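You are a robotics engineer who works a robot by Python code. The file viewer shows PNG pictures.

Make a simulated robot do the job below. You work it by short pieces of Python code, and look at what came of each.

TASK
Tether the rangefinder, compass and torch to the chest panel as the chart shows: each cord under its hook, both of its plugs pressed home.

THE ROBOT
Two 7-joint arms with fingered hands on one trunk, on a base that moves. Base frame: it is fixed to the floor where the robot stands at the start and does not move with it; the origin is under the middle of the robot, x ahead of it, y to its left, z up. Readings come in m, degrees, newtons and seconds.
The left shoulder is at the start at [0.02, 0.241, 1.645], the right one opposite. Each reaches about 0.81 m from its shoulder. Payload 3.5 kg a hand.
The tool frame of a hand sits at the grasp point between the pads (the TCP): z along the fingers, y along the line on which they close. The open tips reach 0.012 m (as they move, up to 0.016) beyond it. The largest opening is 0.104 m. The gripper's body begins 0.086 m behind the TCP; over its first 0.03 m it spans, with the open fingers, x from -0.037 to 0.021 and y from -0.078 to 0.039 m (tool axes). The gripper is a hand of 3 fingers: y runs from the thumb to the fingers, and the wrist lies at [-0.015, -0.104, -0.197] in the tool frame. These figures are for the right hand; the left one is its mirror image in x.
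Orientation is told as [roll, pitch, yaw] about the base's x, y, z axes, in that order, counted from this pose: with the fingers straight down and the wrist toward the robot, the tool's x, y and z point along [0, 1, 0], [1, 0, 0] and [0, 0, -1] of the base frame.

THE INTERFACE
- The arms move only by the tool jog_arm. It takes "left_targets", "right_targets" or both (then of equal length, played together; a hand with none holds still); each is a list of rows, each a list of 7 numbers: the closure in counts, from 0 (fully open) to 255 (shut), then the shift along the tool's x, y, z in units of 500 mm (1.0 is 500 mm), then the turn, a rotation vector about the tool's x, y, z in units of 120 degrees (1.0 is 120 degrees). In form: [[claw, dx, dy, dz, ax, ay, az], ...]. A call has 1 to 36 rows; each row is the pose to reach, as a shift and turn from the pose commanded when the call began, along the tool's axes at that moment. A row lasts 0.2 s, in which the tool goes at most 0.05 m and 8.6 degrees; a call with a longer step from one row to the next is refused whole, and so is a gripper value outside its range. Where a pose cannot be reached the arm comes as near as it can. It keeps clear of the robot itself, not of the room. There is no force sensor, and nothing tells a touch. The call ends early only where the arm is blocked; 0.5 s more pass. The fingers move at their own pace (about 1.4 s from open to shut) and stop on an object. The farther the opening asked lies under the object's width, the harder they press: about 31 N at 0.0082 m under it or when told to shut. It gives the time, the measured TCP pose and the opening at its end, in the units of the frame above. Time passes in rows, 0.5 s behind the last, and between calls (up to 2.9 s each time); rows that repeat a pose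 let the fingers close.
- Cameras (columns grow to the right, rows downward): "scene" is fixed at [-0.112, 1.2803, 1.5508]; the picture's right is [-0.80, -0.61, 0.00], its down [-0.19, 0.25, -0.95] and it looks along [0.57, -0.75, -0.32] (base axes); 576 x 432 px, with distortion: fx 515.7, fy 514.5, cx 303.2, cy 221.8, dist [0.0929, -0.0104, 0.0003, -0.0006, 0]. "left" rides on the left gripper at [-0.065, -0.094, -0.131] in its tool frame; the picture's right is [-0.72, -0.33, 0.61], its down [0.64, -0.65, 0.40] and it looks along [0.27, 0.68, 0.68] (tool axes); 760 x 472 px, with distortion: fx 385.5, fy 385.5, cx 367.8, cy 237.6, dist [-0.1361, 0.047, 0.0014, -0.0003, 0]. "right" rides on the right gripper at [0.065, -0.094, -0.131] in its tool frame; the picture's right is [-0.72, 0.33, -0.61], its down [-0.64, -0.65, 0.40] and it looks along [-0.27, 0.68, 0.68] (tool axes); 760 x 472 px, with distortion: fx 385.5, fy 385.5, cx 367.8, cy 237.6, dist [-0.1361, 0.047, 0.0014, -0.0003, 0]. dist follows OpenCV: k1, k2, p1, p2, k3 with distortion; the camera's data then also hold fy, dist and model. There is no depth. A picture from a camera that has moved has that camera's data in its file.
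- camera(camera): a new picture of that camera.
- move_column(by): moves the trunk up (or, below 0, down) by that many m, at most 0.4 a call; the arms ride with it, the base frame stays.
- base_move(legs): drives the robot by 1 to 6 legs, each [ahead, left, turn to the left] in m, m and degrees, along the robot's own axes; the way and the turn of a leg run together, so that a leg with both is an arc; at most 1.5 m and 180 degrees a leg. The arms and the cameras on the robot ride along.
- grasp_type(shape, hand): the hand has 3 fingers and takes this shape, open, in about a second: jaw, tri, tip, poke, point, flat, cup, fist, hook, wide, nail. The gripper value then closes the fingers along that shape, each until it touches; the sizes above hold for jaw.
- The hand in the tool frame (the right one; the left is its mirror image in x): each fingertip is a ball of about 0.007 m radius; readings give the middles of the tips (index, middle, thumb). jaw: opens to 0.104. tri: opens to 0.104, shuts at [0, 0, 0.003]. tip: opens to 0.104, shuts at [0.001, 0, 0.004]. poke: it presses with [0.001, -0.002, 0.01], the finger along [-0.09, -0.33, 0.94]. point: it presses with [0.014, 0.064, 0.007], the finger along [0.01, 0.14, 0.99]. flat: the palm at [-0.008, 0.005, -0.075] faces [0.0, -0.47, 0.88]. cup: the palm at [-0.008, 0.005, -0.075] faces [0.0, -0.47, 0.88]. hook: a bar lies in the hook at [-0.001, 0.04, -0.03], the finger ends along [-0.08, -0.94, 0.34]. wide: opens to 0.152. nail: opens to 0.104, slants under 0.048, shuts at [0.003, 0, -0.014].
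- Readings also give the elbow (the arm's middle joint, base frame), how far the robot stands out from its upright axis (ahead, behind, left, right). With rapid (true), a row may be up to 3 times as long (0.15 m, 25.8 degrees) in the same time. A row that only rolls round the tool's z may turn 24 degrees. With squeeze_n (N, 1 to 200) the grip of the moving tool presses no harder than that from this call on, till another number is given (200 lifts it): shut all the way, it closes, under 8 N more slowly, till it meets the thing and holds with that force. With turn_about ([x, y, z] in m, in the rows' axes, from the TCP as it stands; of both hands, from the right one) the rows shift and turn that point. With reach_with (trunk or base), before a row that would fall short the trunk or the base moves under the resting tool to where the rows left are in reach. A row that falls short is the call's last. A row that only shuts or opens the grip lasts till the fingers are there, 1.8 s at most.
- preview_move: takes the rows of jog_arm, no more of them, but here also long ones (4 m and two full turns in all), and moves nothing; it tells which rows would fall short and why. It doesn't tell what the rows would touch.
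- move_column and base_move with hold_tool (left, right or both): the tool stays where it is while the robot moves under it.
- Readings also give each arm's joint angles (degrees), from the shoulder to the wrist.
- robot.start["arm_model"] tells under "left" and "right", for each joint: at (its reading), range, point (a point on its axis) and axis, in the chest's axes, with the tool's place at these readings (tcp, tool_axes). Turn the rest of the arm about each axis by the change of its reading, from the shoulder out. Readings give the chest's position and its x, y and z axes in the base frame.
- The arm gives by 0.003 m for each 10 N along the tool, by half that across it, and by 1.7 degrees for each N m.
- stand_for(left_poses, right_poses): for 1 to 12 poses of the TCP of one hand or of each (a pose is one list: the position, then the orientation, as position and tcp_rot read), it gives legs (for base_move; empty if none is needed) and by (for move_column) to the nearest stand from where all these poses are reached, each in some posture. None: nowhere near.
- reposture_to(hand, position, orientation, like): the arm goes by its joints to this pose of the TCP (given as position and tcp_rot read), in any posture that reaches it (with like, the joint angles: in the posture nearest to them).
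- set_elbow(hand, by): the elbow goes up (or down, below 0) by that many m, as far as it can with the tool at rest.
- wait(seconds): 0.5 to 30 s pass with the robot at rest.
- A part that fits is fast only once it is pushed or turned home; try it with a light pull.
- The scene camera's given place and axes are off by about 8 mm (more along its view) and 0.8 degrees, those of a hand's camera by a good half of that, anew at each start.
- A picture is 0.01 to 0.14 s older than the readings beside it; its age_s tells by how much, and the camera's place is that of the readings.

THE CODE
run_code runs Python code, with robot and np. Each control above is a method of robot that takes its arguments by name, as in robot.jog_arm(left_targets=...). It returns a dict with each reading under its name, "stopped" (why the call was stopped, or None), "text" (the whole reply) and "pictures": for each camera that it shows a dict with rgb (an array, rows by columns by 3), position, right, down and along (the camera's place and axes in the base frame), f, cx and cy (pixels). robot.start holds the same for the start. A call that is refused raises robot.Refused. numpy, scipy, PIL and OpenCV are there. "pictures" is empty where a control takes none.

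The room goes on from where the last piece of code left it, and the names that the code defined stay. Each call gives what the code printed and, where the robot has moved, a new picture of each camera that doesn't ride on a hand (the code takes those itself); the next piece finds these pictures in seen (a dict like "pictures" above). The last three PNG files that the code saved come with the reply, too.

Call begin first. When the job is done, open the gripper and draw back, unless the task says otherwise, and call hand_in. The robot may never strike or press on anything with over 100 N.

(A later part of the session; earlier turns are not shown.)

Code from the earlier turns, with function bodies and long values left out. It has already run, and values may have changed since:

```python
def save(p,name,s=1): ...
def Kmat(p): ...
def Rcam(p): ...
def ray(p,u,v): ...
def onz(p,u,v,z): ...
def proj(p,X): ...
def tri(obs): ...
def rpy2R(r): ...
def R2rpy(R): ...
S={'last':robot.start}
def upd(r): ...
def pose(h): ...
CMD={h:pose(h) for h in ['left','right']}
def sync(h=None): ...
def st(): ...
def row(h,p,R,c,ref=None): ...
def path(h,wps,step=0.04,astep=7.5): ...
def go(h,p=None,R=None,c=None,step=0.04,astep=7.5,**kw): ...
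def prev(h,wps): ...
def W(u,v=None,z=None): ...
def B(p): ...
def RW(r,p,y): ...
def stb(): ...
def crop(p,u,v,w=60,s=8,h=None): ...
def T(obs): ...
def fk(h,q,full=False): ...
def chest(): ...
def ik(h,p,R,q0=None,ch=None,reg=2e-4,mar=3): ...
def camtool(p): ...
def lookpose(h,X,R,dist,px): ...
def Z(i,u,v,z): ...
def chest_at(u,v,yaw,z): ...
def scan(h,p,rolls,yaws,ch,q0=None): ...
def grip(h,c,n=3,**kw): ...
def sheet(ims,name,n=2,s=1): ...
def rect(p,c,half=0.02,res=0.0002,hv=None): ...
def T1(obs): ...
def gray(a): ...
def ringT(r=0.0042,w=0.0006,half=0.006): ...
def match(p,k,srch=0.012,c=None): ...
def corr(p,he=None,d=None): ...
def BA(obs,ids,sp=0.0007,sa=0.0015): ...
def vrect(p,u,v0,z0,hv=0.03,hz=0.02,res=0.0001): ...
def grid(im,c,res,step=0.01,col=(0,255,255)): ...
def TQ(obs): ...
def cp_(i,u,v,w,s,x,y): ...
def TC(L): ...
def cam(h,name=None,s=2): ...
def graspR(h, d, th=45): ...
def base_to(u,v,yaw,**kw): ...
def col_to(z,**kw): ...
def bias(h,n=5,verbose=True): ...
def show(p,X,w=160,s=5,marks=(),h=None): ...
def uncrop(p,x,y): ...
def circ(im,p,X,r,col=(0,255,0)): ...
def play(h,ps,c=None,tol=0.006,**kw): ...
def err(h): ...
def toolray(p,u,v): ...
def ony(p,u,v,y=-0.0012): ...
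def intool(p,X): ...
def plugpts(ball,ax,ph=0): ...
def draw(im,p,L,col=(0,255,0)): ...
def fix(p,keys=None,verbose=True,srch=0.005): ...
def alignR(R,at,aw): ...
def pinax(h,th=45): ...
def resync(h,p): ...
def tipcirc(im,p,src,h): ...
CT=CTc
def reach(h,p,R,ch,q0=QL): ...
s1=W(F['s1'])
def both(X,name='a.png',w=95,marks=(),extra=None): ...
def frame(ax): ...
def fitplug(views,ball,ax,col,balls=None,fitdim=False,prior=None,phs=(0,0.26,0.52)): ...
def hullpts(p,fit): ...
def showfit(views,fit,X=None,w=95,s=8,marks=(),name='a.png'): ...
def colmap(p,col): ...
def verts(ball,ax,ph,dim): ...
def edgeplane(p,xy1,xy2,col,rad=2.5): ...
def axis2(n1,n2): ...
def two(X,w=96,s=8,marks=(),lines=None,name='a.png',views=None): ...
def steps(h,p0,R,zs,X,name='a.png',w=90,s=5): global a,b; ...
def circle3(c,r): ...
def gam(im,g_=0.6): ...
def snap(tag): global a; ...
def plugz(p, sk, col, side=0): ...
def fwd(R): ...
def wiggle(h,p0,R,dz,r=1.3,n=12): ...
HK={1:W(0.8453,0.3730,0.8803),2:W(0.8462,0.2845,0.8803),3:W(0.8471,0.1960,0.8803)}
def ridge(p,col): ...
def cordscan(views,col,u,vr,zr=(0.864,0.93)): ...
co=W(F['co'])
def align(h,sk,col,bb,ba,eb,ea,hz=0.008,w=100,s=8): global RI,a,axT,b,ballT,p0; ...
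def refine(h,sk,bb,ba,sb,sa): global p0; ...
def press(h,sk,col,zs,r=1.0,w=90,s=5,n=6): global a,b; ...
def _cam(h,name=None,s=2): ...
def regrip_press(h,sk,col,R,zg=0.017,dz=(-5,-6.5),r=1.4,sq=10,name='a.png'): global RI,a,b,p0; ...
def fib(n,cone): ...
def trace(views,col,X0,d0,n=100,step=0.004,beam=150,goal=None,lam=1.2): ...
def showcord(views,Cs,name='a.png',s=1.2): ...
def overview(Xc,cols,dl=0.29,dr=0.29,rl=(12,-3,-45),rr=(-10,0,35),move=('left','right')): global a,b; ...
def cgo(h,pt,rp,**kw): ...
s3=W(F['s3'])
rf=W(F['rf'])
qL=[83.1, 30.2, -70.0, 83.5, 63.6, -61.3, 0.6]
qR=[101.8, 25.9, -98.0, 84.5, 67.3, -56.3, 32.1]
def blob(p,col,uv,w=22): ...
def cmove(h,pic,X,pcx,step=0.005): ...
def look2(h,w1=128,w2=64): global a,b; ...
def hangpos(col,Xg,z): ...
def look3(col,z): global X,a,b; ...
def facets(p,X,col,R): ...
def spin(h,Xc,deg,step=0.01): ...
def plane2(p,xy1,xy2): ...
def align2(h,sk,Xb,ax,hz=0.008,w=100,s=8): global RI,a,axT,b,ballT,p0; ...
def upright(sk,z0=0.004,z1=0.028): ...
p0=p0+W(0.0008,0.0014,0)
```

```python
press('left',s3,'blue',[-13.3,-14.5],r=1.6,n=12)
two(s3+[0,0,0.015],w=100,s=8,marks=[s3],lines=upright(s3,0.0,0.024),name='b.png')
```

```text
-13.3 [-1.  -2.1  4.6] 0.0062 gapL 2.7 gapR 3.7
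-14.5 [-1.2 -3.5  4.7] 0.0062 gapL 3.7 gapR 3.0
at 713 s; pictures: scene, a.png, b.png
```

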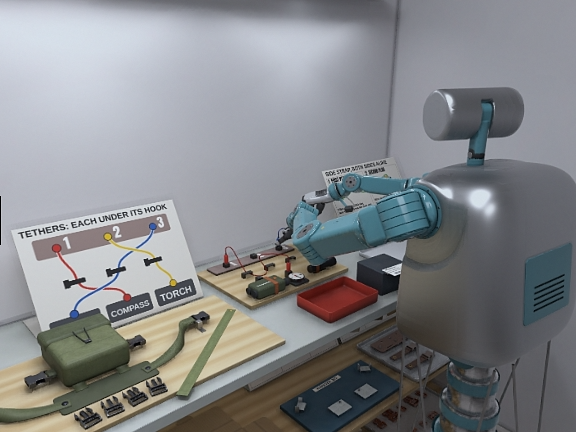

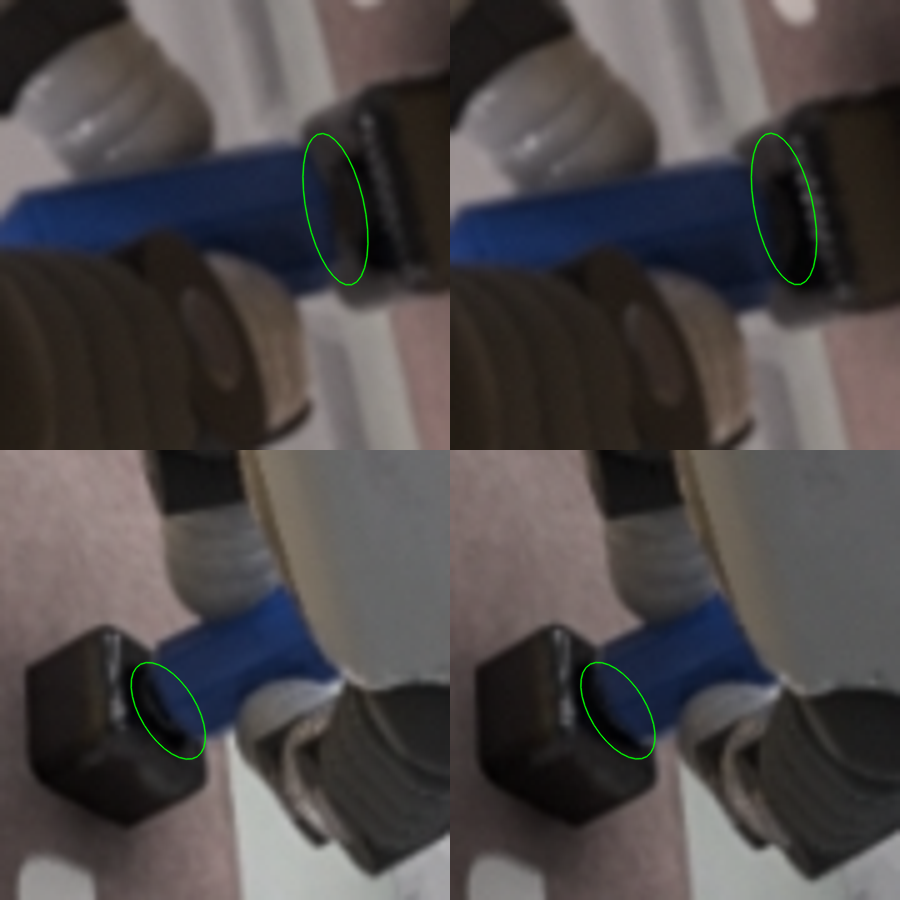

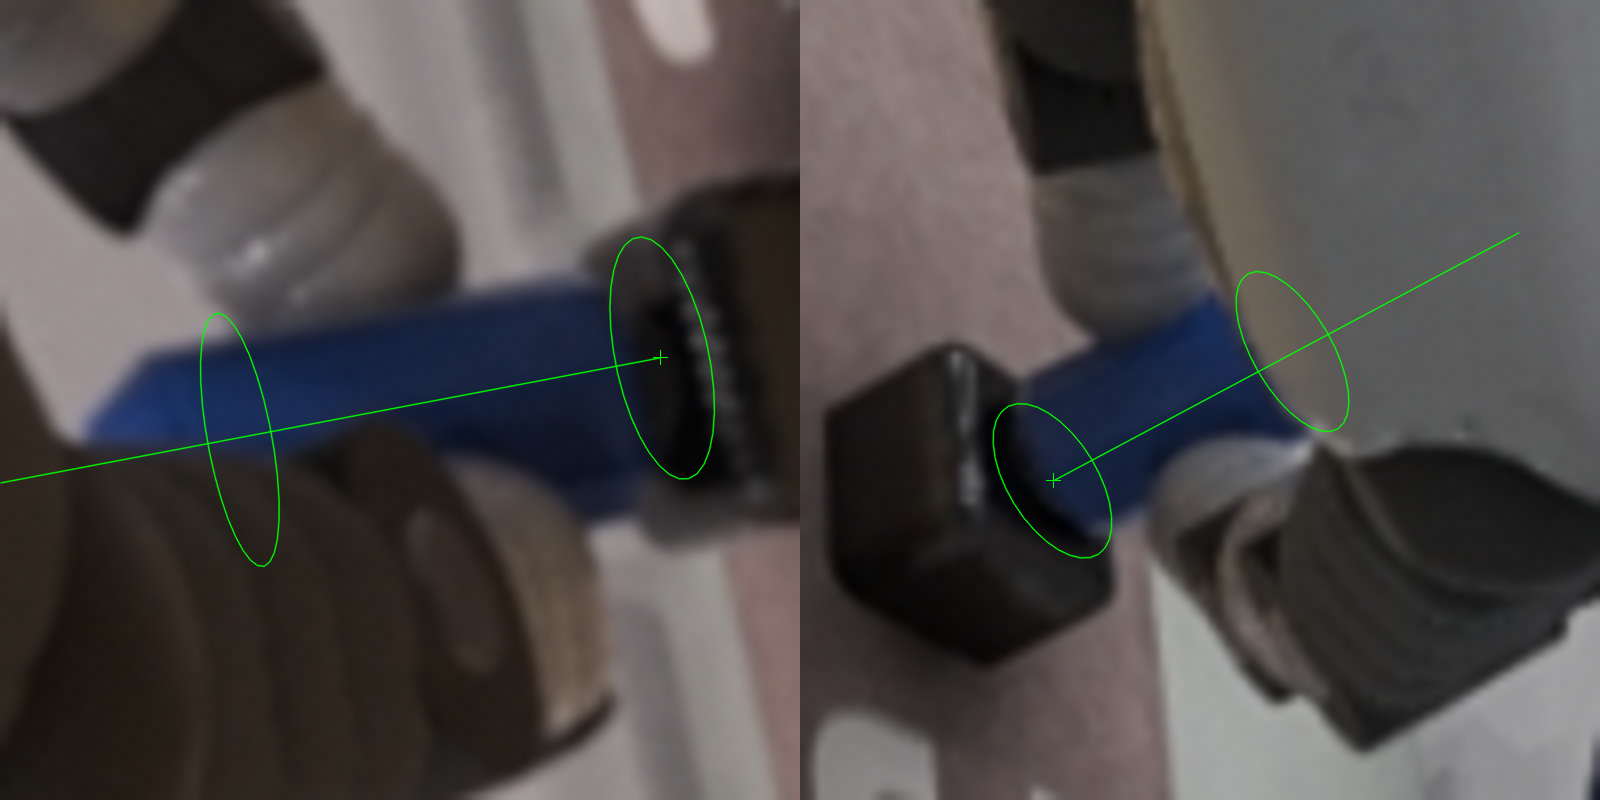

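```python
press('left',s3,'blue',[-16,-17.3,-18.3],r=1.5,n=12)
two(s3+[0,0,0.015],w=100,s=8,marks=[s3],lines=upright(s3,0.0,0.024),name='b.png')
```

```text
-16 [-1.6 -2.8  6.7] 0.0062 gapL 2.2 gapR 2.4
-17.3 [-0.8 -3.2  4.2] 0.0062 gapL 0.6 gapR 1.4
-18.3 [-1.3 -2.8  4.5] 0.006 gapL -0.2 gapR 0.6
at 722 s; pictures: scene, a.png, b.png
```

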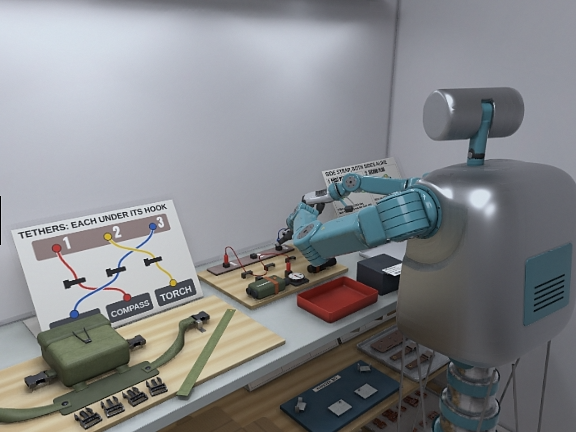

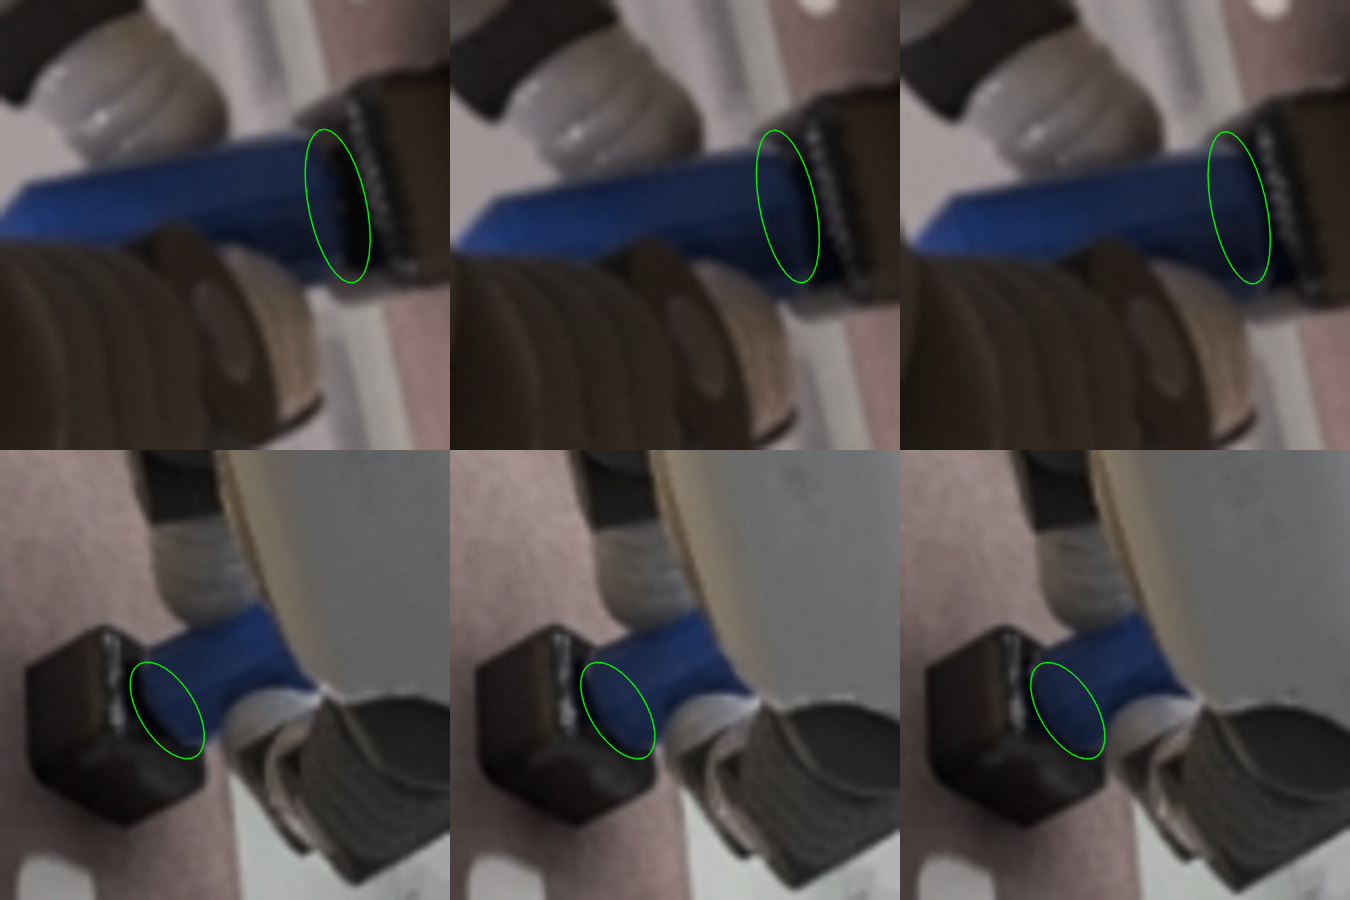

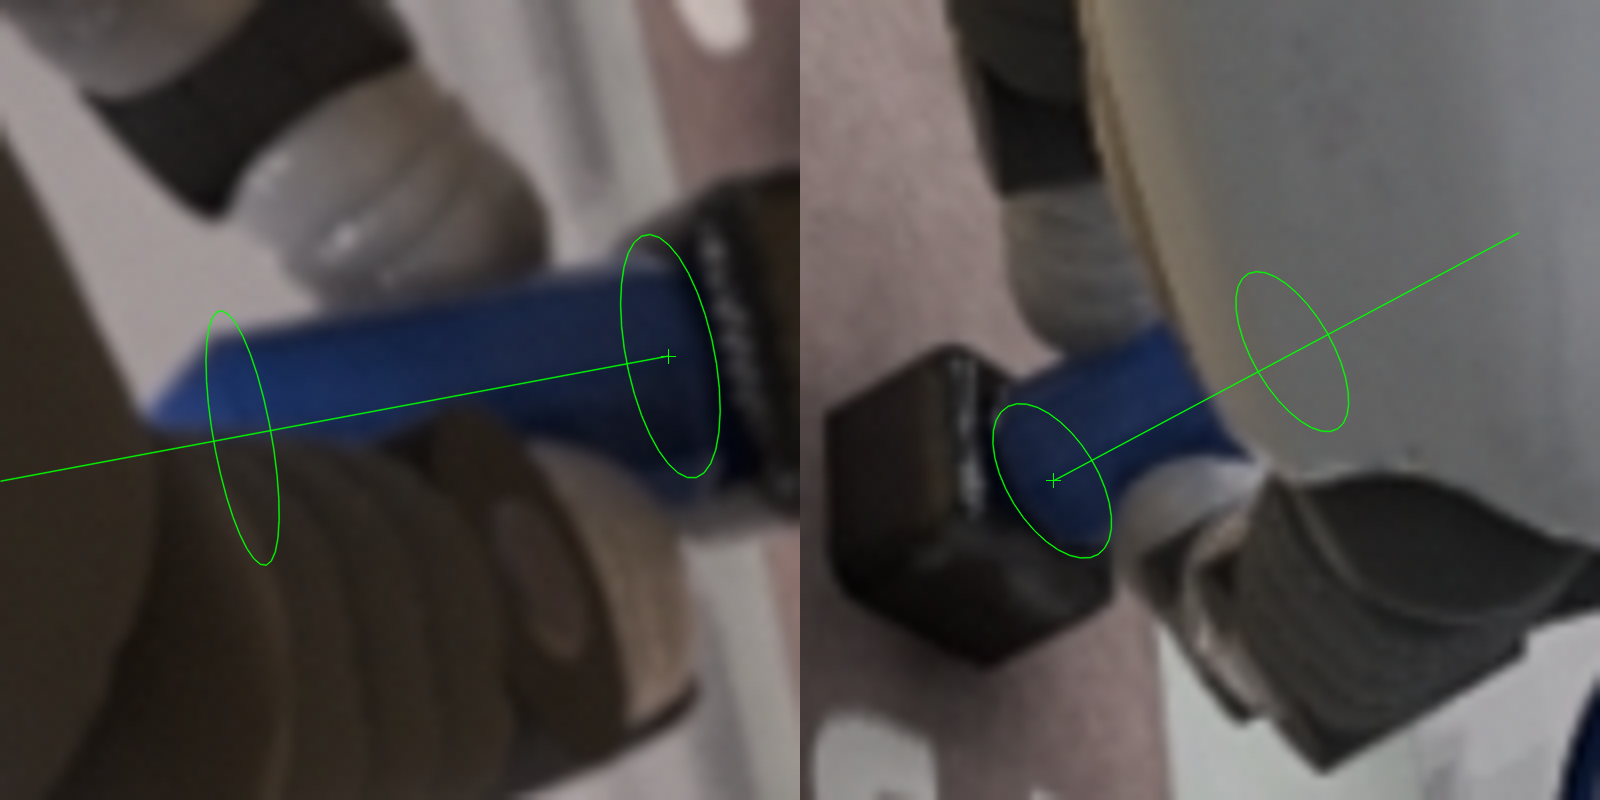

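```python
press('left',s3,'blue',[-19.3],r=1.2,n=12)
go('left',p0+W(-0.001,-0.002,-0.0145),RI,step=0.002,tol=0.02)
grip('left',195,4)
go('left',CMD['left'][0]-fwd(RI)*0.025+[0,0,0.012],RI,step=0.005)
b=fix(cam('left'));a=fix(cam('right'))
print(plugz(b,s3,'blue'),plugz(a,s3,'blue'))
two(s3+[0,0,0.015],w=100,s=8,marks=[s3],lines=upright(s3,0.0,0.024),name='a.png');save(np.hstack([b['rgb'],a['rgb']]),'b.png')
```

```text
-19.3 [-2.8 -2.7  5.2] 0.0062 gapL 1.0 gapR 0.8
left gap 0.0249 [[-0.0007, 0.0189, 0.0043], [0.0085, -0.0043, -0.0478], [0.0001, -0.0212, 0.0026]]
nofix ['n3']
nofix ['n3']
(np.float64(-0.7), np.float64(22.4)) (np.float64(0.7), np.float64(21.6))
at 729 s; pictures: scene, a.png, b.png
```

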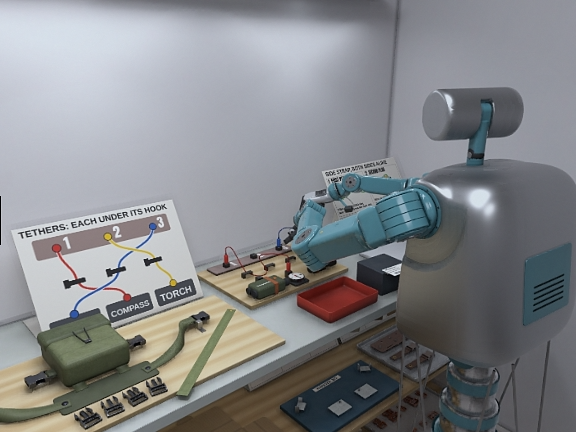

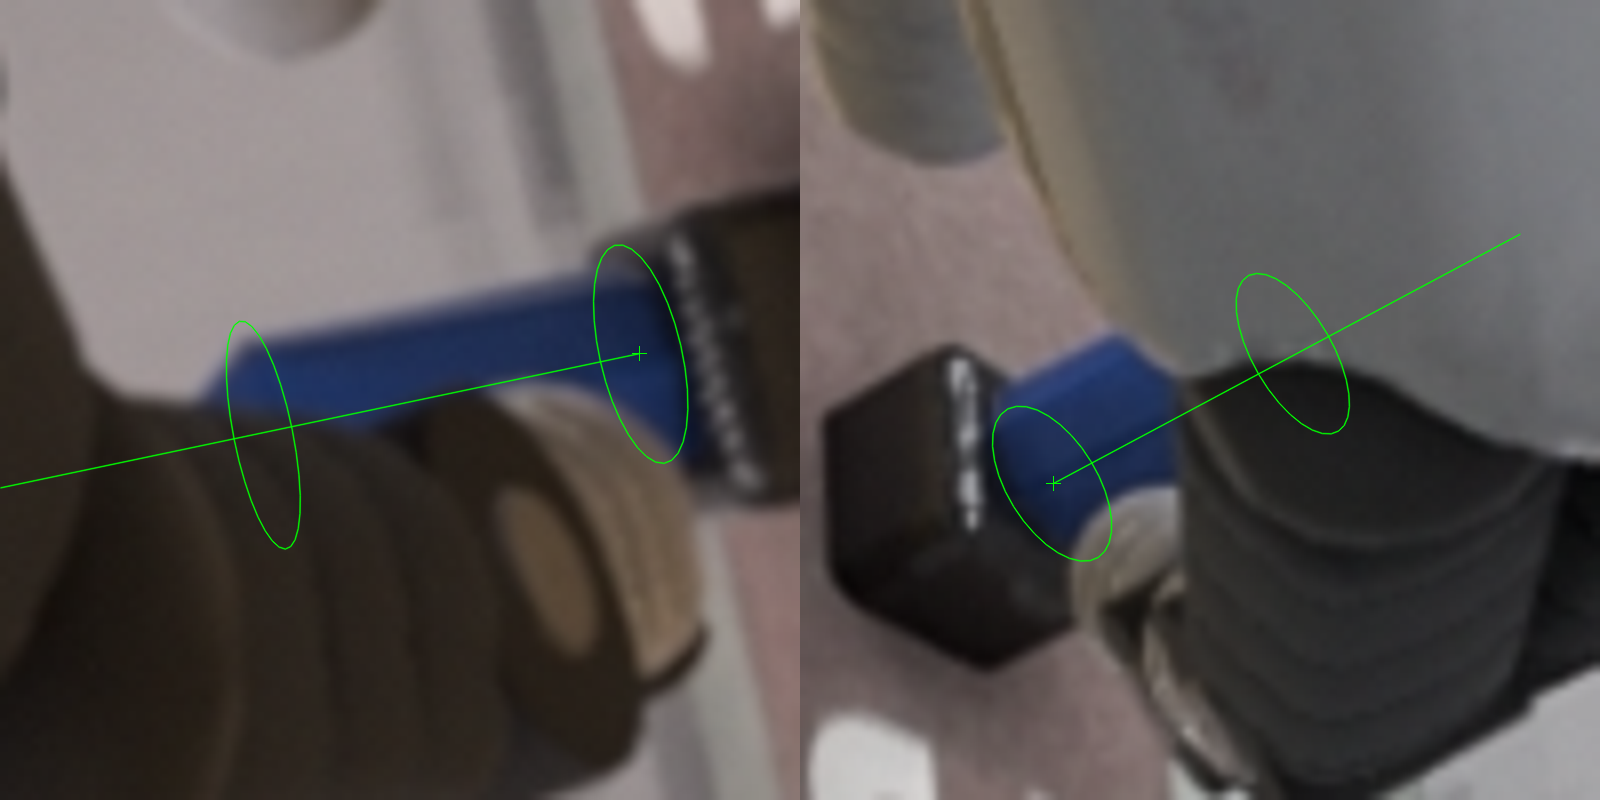

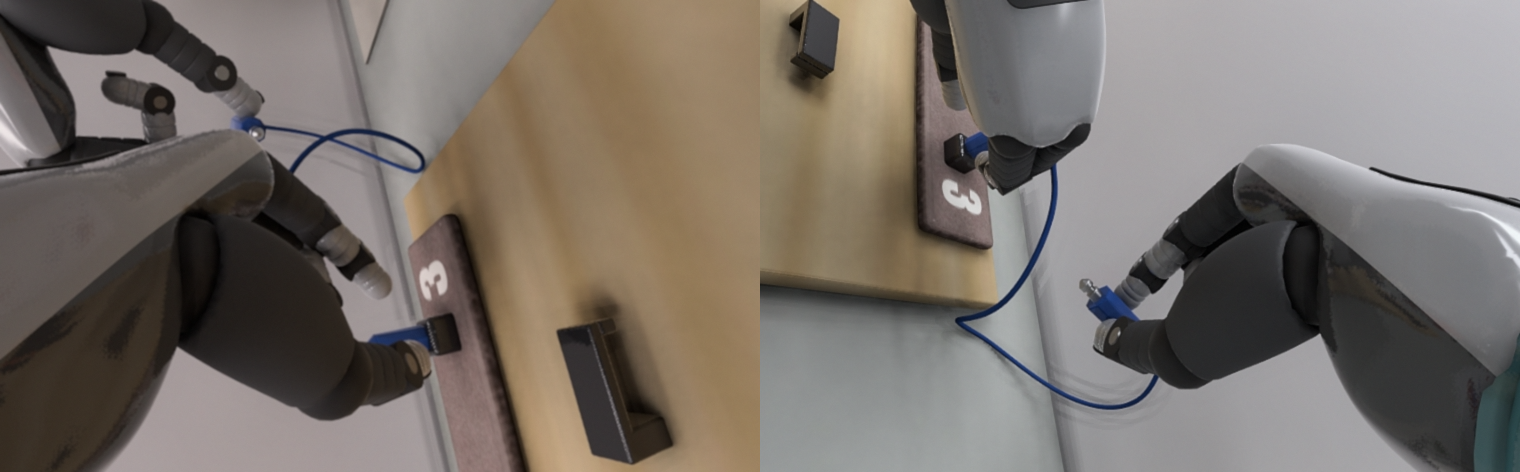

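```python
go('left',CMD['left'][0]-fwd(RI)*0.03+[0,0,0.03],RI,step=0.008)
go('left',W(0.80,0.26,1.06),RW(25,0,-50),step=0.02)
go('right',W(0.88,0.07,1.0),RW(-15,-10,55),step=0.015)
for st_ in [(0.195,0.28,3),(0.195,0.28,10),(0.195,0.30,15),(0.195,0.33,8)]:
    ch=chest_at(*st_,1.21);out=[]
    for h,X,R in [('right',W(0.815,0.27,0.877),RW(0,0,90)),('right',W(0.815,0.285,0.877),RW(-15,0,80)),('right',W(0.815,0.285,0.877),RW(10,0,80)),('right',rf+[0,0,0.018],RW(-45,0,55)),('right',W(0.88,0.07,1.0),RW(-15,-10,55)),('left',lookpose('left',HK[2],RW(12,-3,-75),0.27,(520,200)),RW(12,-3,-75))]:
        q,e1,e2,pts=ik(h,X,R,qL if h=='left' else qR,ch);out.append((float(round(e1,3)),int(q[3]),float(round(B(pts[3])[1],2))))
    print(st_,out)
b=fix(cam('left'));a=fix(cam('right'));both(a['tcp'][0]);print(plugz(b,s3,'blue'),plugz(a,s3,'blue'))
```

```text
(0.195, 0.28, 3) [(0.004, 11, 0.11), (0.0, 58, 0.01), (0.012, 11, 0.11), (0.0, 77, 0.13), (0.0, 68, -0.13), (0.002, 11, 0.5)]
(0.195, 0.28, 10) [(0.0, 41, 0.04), (0.0, 71, -0.02), (0.0, 21, 0.09), (0.0, 86, 0.13), (0.0, 79, -0.15), (0.017, 11, 0.5)]
(0.195, 0.3, 15) [(0.0, 55, 0.02), (0.0, 80, -0.02), (0.0, 45, 0.05), (0.0, 96, 0.13), (0.0, 83, -0.14), (0.029, 11, 0.51)]
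(0.195, 0.33, 8) [(0.0, 40, 0.06), (0.0, 72, 0.0), (0.0, 22, 0.11), (0.0, 94, 0.13), (0.0, 72, -0.11), (0.016, 11, 0.53)]
fix ['s2', 'to', 'n1', 'n2', 'n3'] [-0.1 -0.3 -0.2] [ 0.01  0.   -0.03] res 0.075
fix ['s2', 'n1', 'n2'] [-0.2  0.7  0.7] [ 0.05 -0.01  0.02] res 0.1
(np.float64(0.8), np.float64(30.1)) (np.float64(0.7), np.float64(29.5))
at 735 s; pictures: scene, a.png
```

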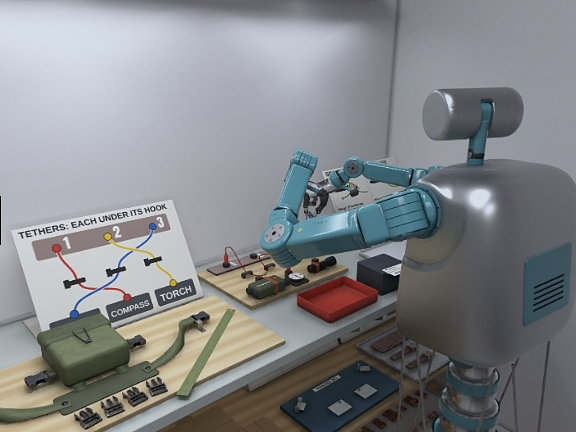

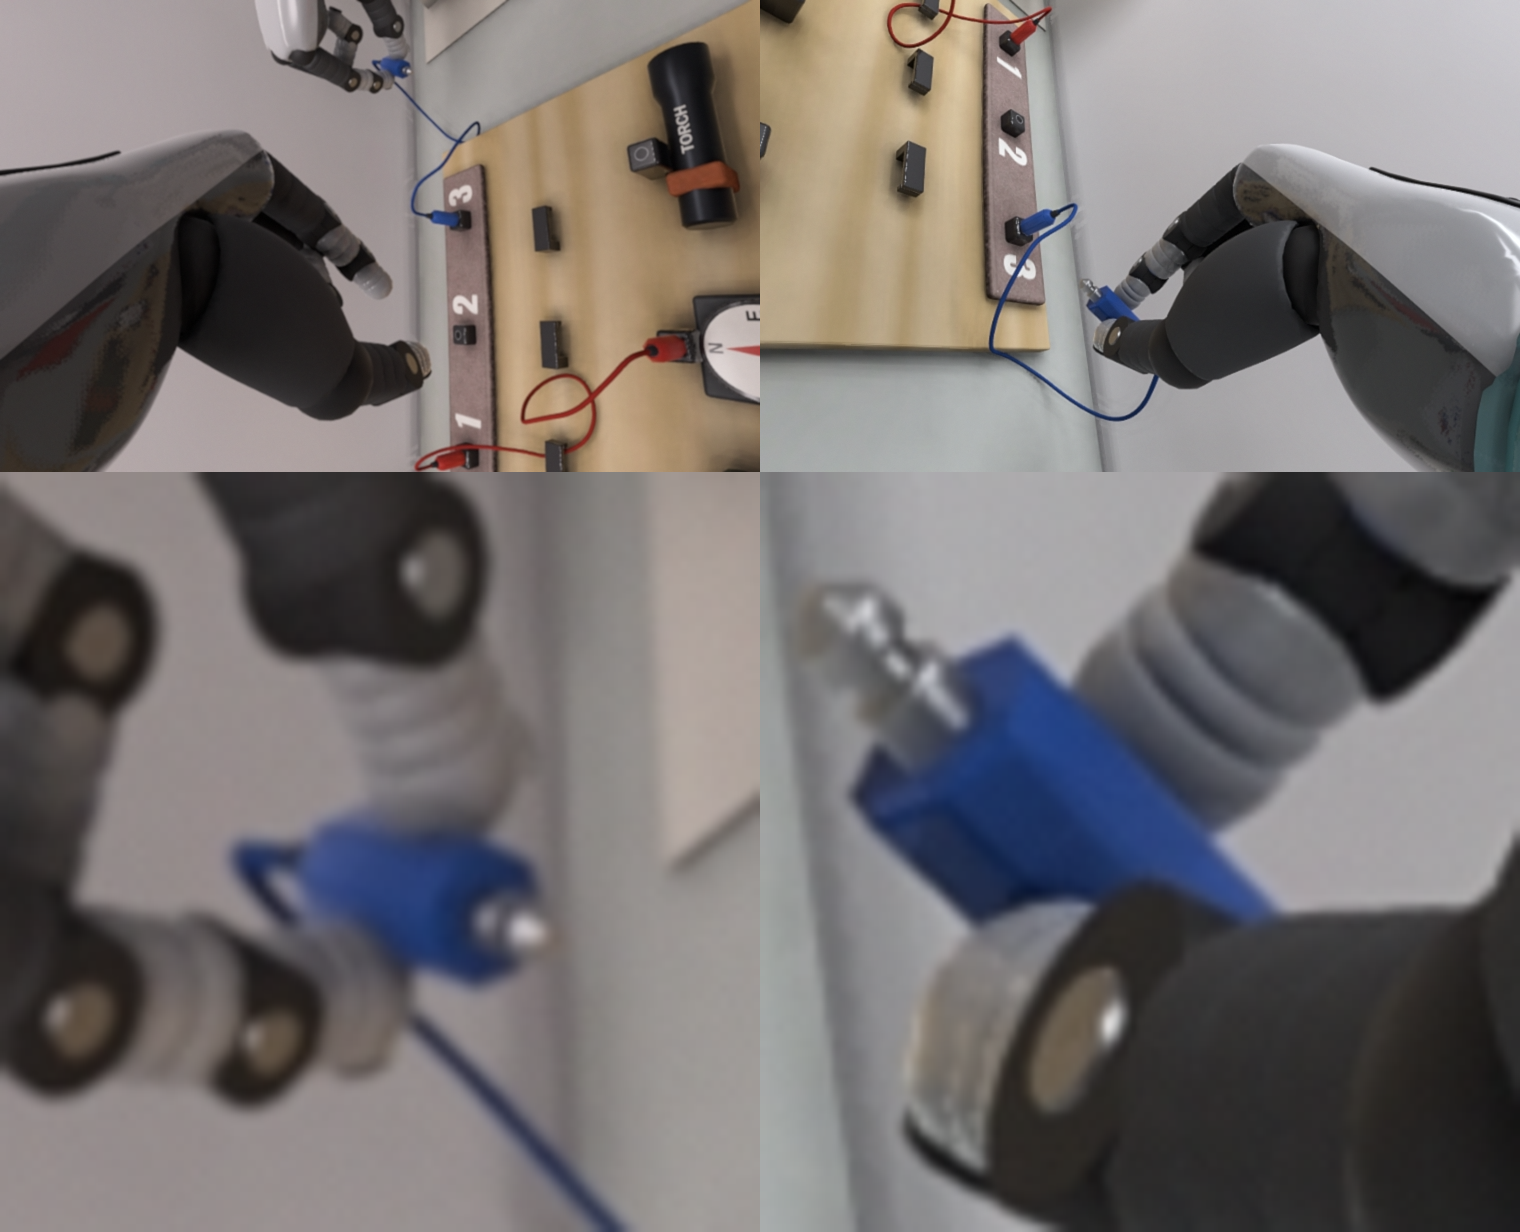

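```python
print('red',plugz(b,co,'red'),plugz(a,s1,'red'),plugz(b,s1,'red'))
Xb,e=tri([uncrop(b,528,930-472),uncrop(a,853-760,635-472)])
n1=edgeplane(a,(1025-760,645-472),(1265-760,900-472),'blue');n2=plane2(b,(528,930-472),(292,860-472))
ax=np.cross(n1,n2);ax/=np.linalg.norm(ax);ax*=np.sign(ax@a['tcp'][1][:,0])
ballA=intool(a,Xb);axA=a['tcp'][1].T@ax;print(e,ballA,axA,'pinch',ballA-0.021*axA,'cone end',ballA-0.037*axA)
both(a['tcp'][0],extra=plugpts(Xb,ax))
```

```text
red (np.float64(21.1), np.float64(29.7)) (np.float64(0.4), np.float64(28.9)) (np.float64(0.3), np.float64(29.1))
[0.0001 0.0001] [0.0201 0.0015 0.0028] [ 0.9869  0.0259 -0.1592] pinch [-0.0006  0.001   0.0061] cone end [-0.0164  0.0006  0.0087]
at 735 s; pictures: a.png
```

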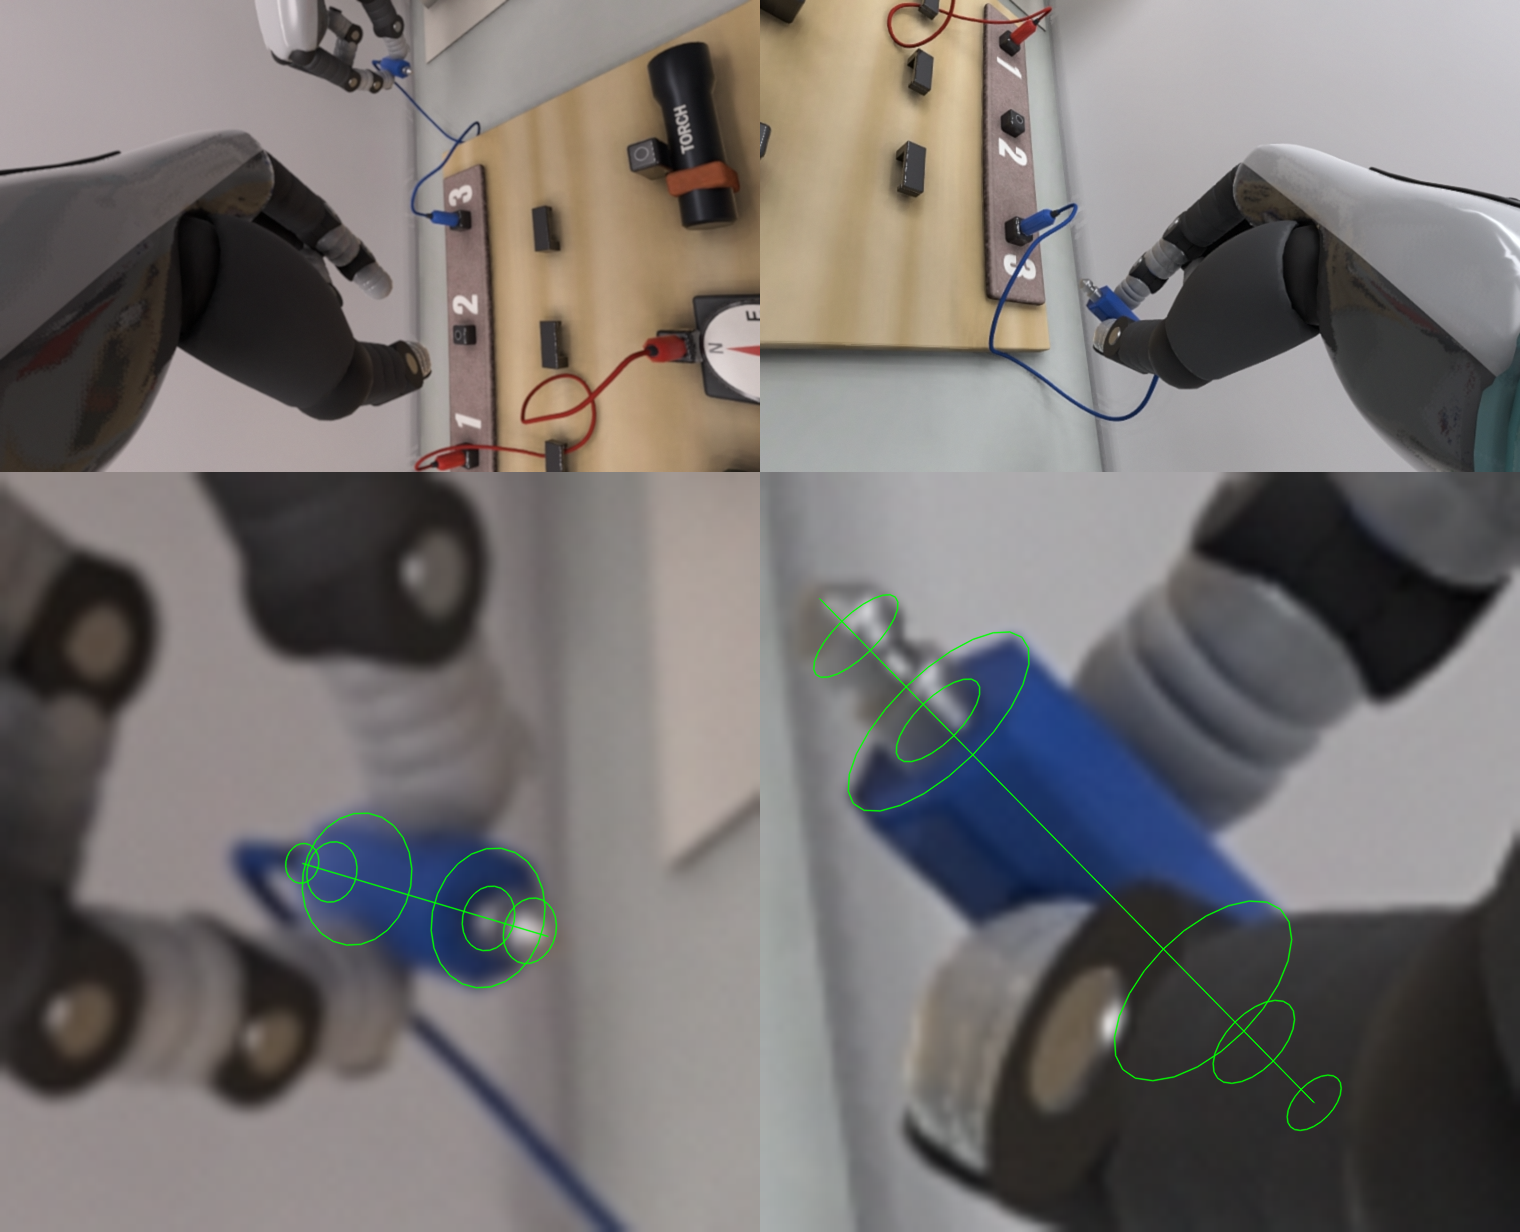

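```python
go('left',W(0.74,0.36,1.08),RW(15,0,-45),step=0.03)
go('right',W(0.84,0.09,0.99),RW(-10,-10,62),step=0.015)
r_=base_to(0.195,0.28,11,hold_tool='both');stb()
RH=RW(10,-15,85)
for X in [(0.8135,0.245,0.882),(0.8135,0.287,0.882),(0.875,0.26,0.92),(0.845,0.25,0.96)]:
    q,e1,e2,pts=ik('right',W(X),RH);print(X,q.round(0),round(e1,4),B(pts[3]).round(2),B(W(X)+RH@CT['right'][0]).round(3))
for rp in [(12,-3,-45),(12,-3,-60),(20,-10,-70),(25,-10,-80),(10,-10,-65)]:
    R=RW(*rp);p=lookpose('left',HK[2],R,0.28,(520,180));q,e1,e2,pts=ik('left',p,R);print(rp,B(p).round(3),B(p+R@CT['left'][0]).round(3),q.round(0),round(e1,4))
```

```text
left B [0.7385 0.3587 1.0786] [ 15.1   0.1 -44.8] gap 0.0249 tip q [76.7, 5.6, -49.5, 89.3, 45.2, -90.2, 0.9] elb [0.489 0.591 1.123]
right B [0.8434 0.0906 0.9896] [-10.4 -10.   61.9] gap 0.0091 tip q [67.7, 56.3, -54.5, 84.2, 89.9, -53.0, -36.5] elb [ 0.511 -0.145  1.132]
t 743.1 base [0.1912 0.2735] 11.1 chest [0.2331 0.2848 1.2137] [0.9925, 0.0011, -0.1219] [-0.307, 0.447] [0.635, 0.24, 0.315, 0.549]
(0.8135, 0.245, 0.882) [ 71.  17. -49.  27. 104. -77. -79.] 0.0001 [0.58 0.04 1.1 ] [0.76  0.123 0.992]
(0.8135, 0.287, 0.882) [ 74.   9. -48.  18. 102. -75. -80.] 0.0001 [0.58 0.08 1.11] [0.76  0.165 0.992]
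(0.875, 0.26, 0.92) [ 82.  11. -64.  11. 118. -73. -83.] 0.0206 [0.59 0.08 1.15] [0.821 0.138 1.03 ]
(0.845, 0.25, 0.96) [ 85.  11. -56.  12. 110. -82. -80.] 0.0036 [0.6  0.07 1.16] [0.791 0.128 1.07 ]
(12, -3, -45) [0.828 0.395 0.989] [0.707 0.399 1.094] [ 73.   3. -48.  62.  48. -68. -18.] 0.0
(12, -3, -60) [0.857 0.396 0.989] [0.741 0.431 1.094] [ 81.  -6. -40.  32.  60. -65. -52.] 0.0
(20, -10, -70) [0.856 0.399 0.985] [0.731 0.459 1.066] [ 73.   1. -38.  46.  65. -62. -64.] 0.0
(25, -10, -80) [0.865 0.395 0.988] [0.745 0.472 1.061] [ 76.  -3. -33.  36.  69. -63. -82.] 0.0
(10, -10, -65) [0.865 0.407 0.974] [0.751 0.465 1.071] [ 86.  -8. -32.  12.  71. -61. -75.] 0.0017
at 743 s; pictures: scene
```

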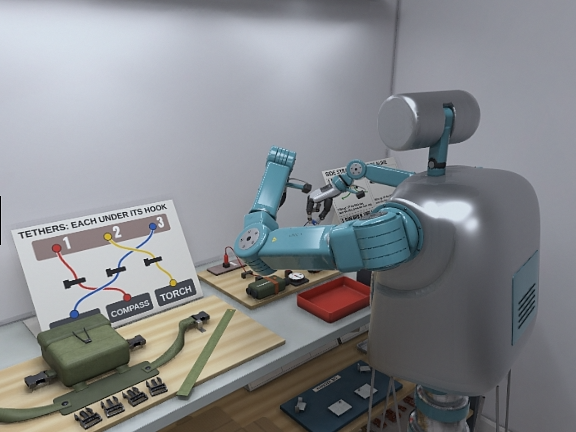

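```python
RH=RW(7,-15,72)
for X in [(0.8135,0.245,0.882),(0.8135,0.29,0.882),(0.87,0.26,0.92)]:
    q,e1,e2,pts=ik('right',W(X),RH);print(X,q.round(0),round(e1,4))
Rv=RW(20,-10,-70);go('left',lookpose('left',HK[2],Rv,0.29,(520,190)),Rv,step=0.02)
Rm=RW(-8,-12,66)
go('right',W(0.84,0.16,0.985),Rm,step=0.01)
go('right',W(0.85,0.25,0.97),Rm,step=0.01)
go('right',W(0.872,0.262,0.925),Rm,step=0.008)
b=fix(cam('left'));a=fix(cam('right'));save(np.hstack([b['rgb'],a['rgb']]),'a.png');print(S['last']['right_finger_gap'])
```

```text
(0.8135, 0.245, 0.882) [ 62.  30. -54.  59. 101. -57. -55.] 0.0
(0.8135, 0.29, 0.882) [ 64.  25. -55.  56.  99. -54. -52.] 0.0
(0.87, 0.26, 0.92) [ 76.  15. -49.  25. 101. -66. -69.] 0.0001
fix ['s2', 'rf', 'n1', 'n2', 'cc'] [ 0.5  0.2 -1.2] [-0.03  0.11  0.02] res 0.275
fix ['rf', 'n1', 'n2'] [-0.2  0.7 -0.7] [ 0.02 -0.03 -0.01] res 0.175
0.0091
at 751 s; pictures: scene, a.png
```

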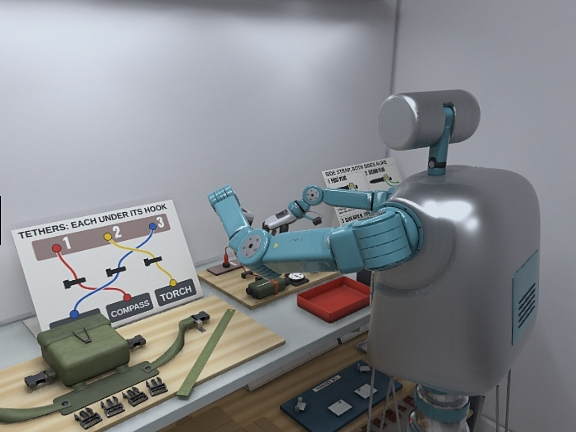

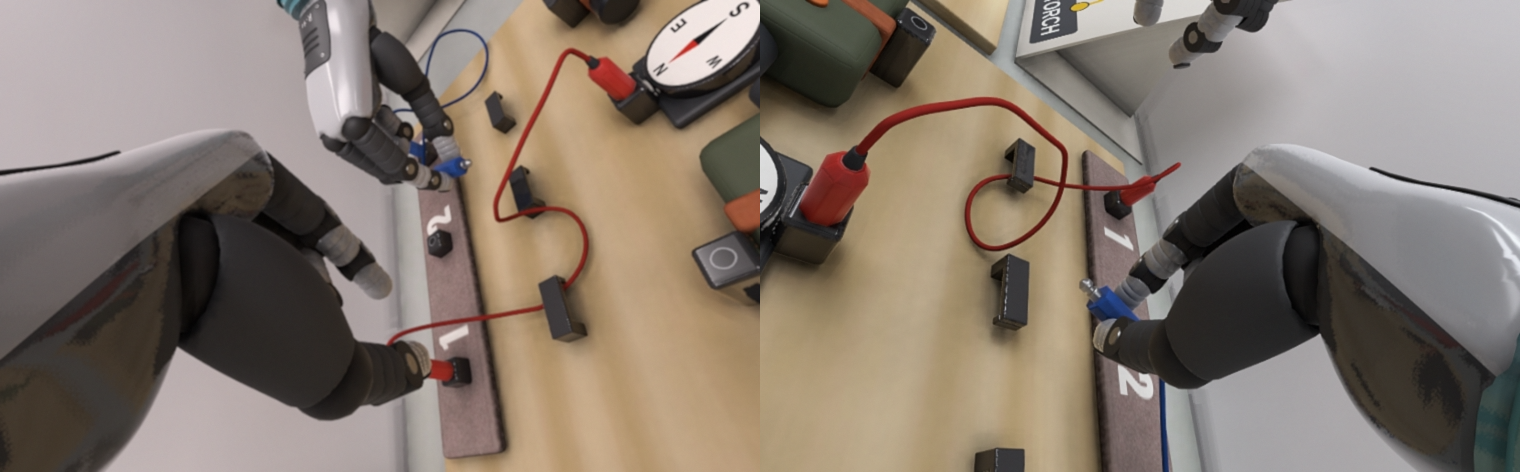

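```python
resync('right',a)
go('right',W(0.845,0.247,0.905),RH,step=0.006,astep=4)
go('right',W(0.8135,0.245,0.897),RH,step=0.006)
b=fix(cam('left'));a=fix(cam('right'));save(np.hstack([b['rgb'],a['rgb']]),'a.png');print(S['last']['right_finger_gap'])
save(show(b,W(0.88,0.2,0.88),240,4),'b.png')
```

```text
fix ['s2', 'rf', 'n1', 'n2', 'cc'] [ 0.5  0.3 -1.2] [-0.02  0.11  0.02] res 0.425
fix ['rf', 'n2', 'cc', 'btn'] [ 1.   1.9 -1.4] [ 0.1  -0.03  0.02] res 0.275
0.0091
at 755 s; pictures: scene, a.png, b.png
```

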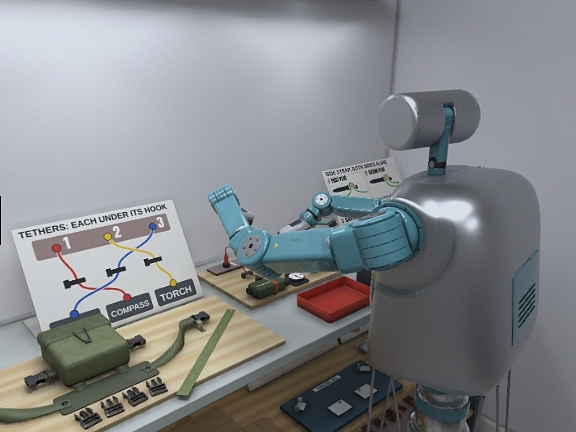

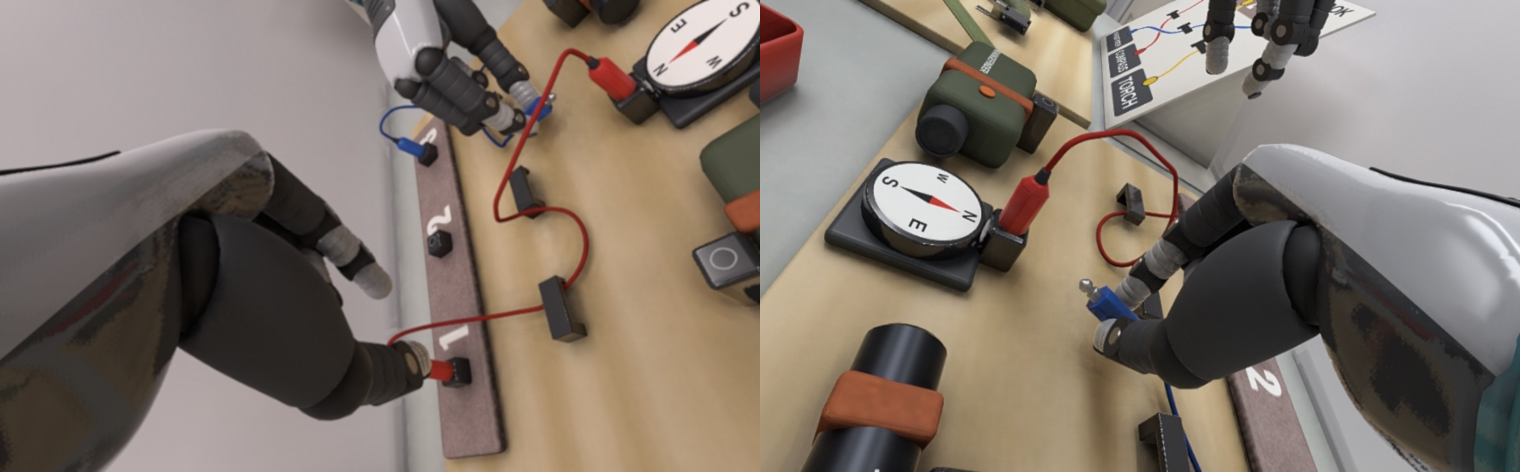

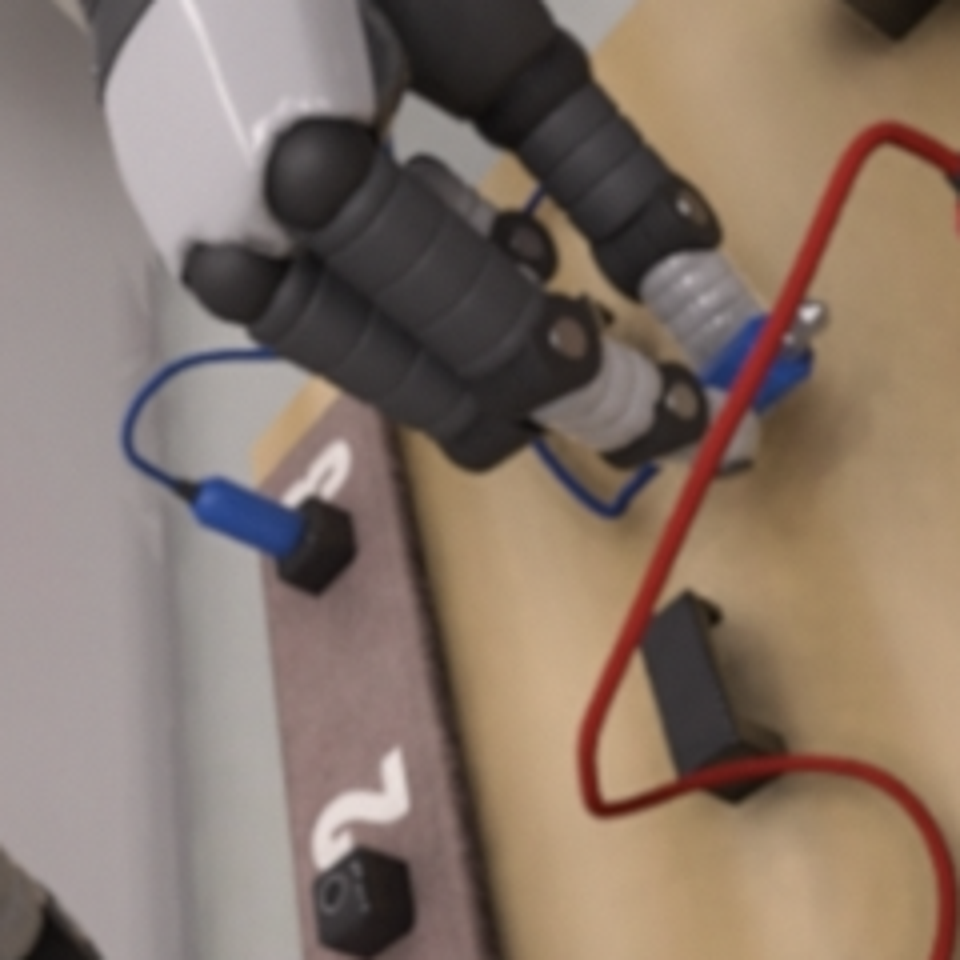

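```python
resync('right',a)
def lowest(R,ballT,axT,h='right'):
    z=min((R@np.vstack(plugpts(ballT,axT)[:3]).T)[2].min(),1);t=np.array(S['last'][h+'_fingertips'])
    return z,(R@t[0])[2]-0.0065,(R@t[2])[2]-0.008
lo=lowest(RH,ballA,axA);boot=ballA-0.042*axA;print(lo,B(RH@boot))
zT=0.865+0.001-min(lo);uT=0.8335-B(RH@boot)[0];print(zT,uT)
ims=[]
for v in [0.245,0.268,0.28,0.291]:
    go('right',W(uT,v,zT),RH,step=0.004)
    b=fix(cam('left'),verbose=False);a=fix(cam('right'),verbose=False);print(B(a['tcp'][0]),err('right'),S['last']['right_finger_gap'])
    ims.append(show(b,HK[2]+W(0,-0.01,0),110,5))
sheet(ims,'b.png',2);save(np.hstack([b['rgb'],a['rgb']]),'a.png')
```

```text
(np.float64(-0.014705540176502914), np.float64(-0.0071019254398004186), np.float64(-0.013993217643033445)) [ 0.0202 -0.0028 -0.0115]
0.8807055401765029 0.8133408422197039
[0.813  0.2453 0.8821] [-0.9 -0.6  0.8] 0.0091
[0.8151 0.2672 0.8808] [ 0.6 -1.6  0.8] 0.0091
[0.8138 0.2791 0.8812] [-1.3 -1.9  1.6] 0.0091
[0.8119 0.2882 0.8798] [-1.  -3.2  0.3] 0.0091
at 760 s; pictures: scene, b.png, a.png
```

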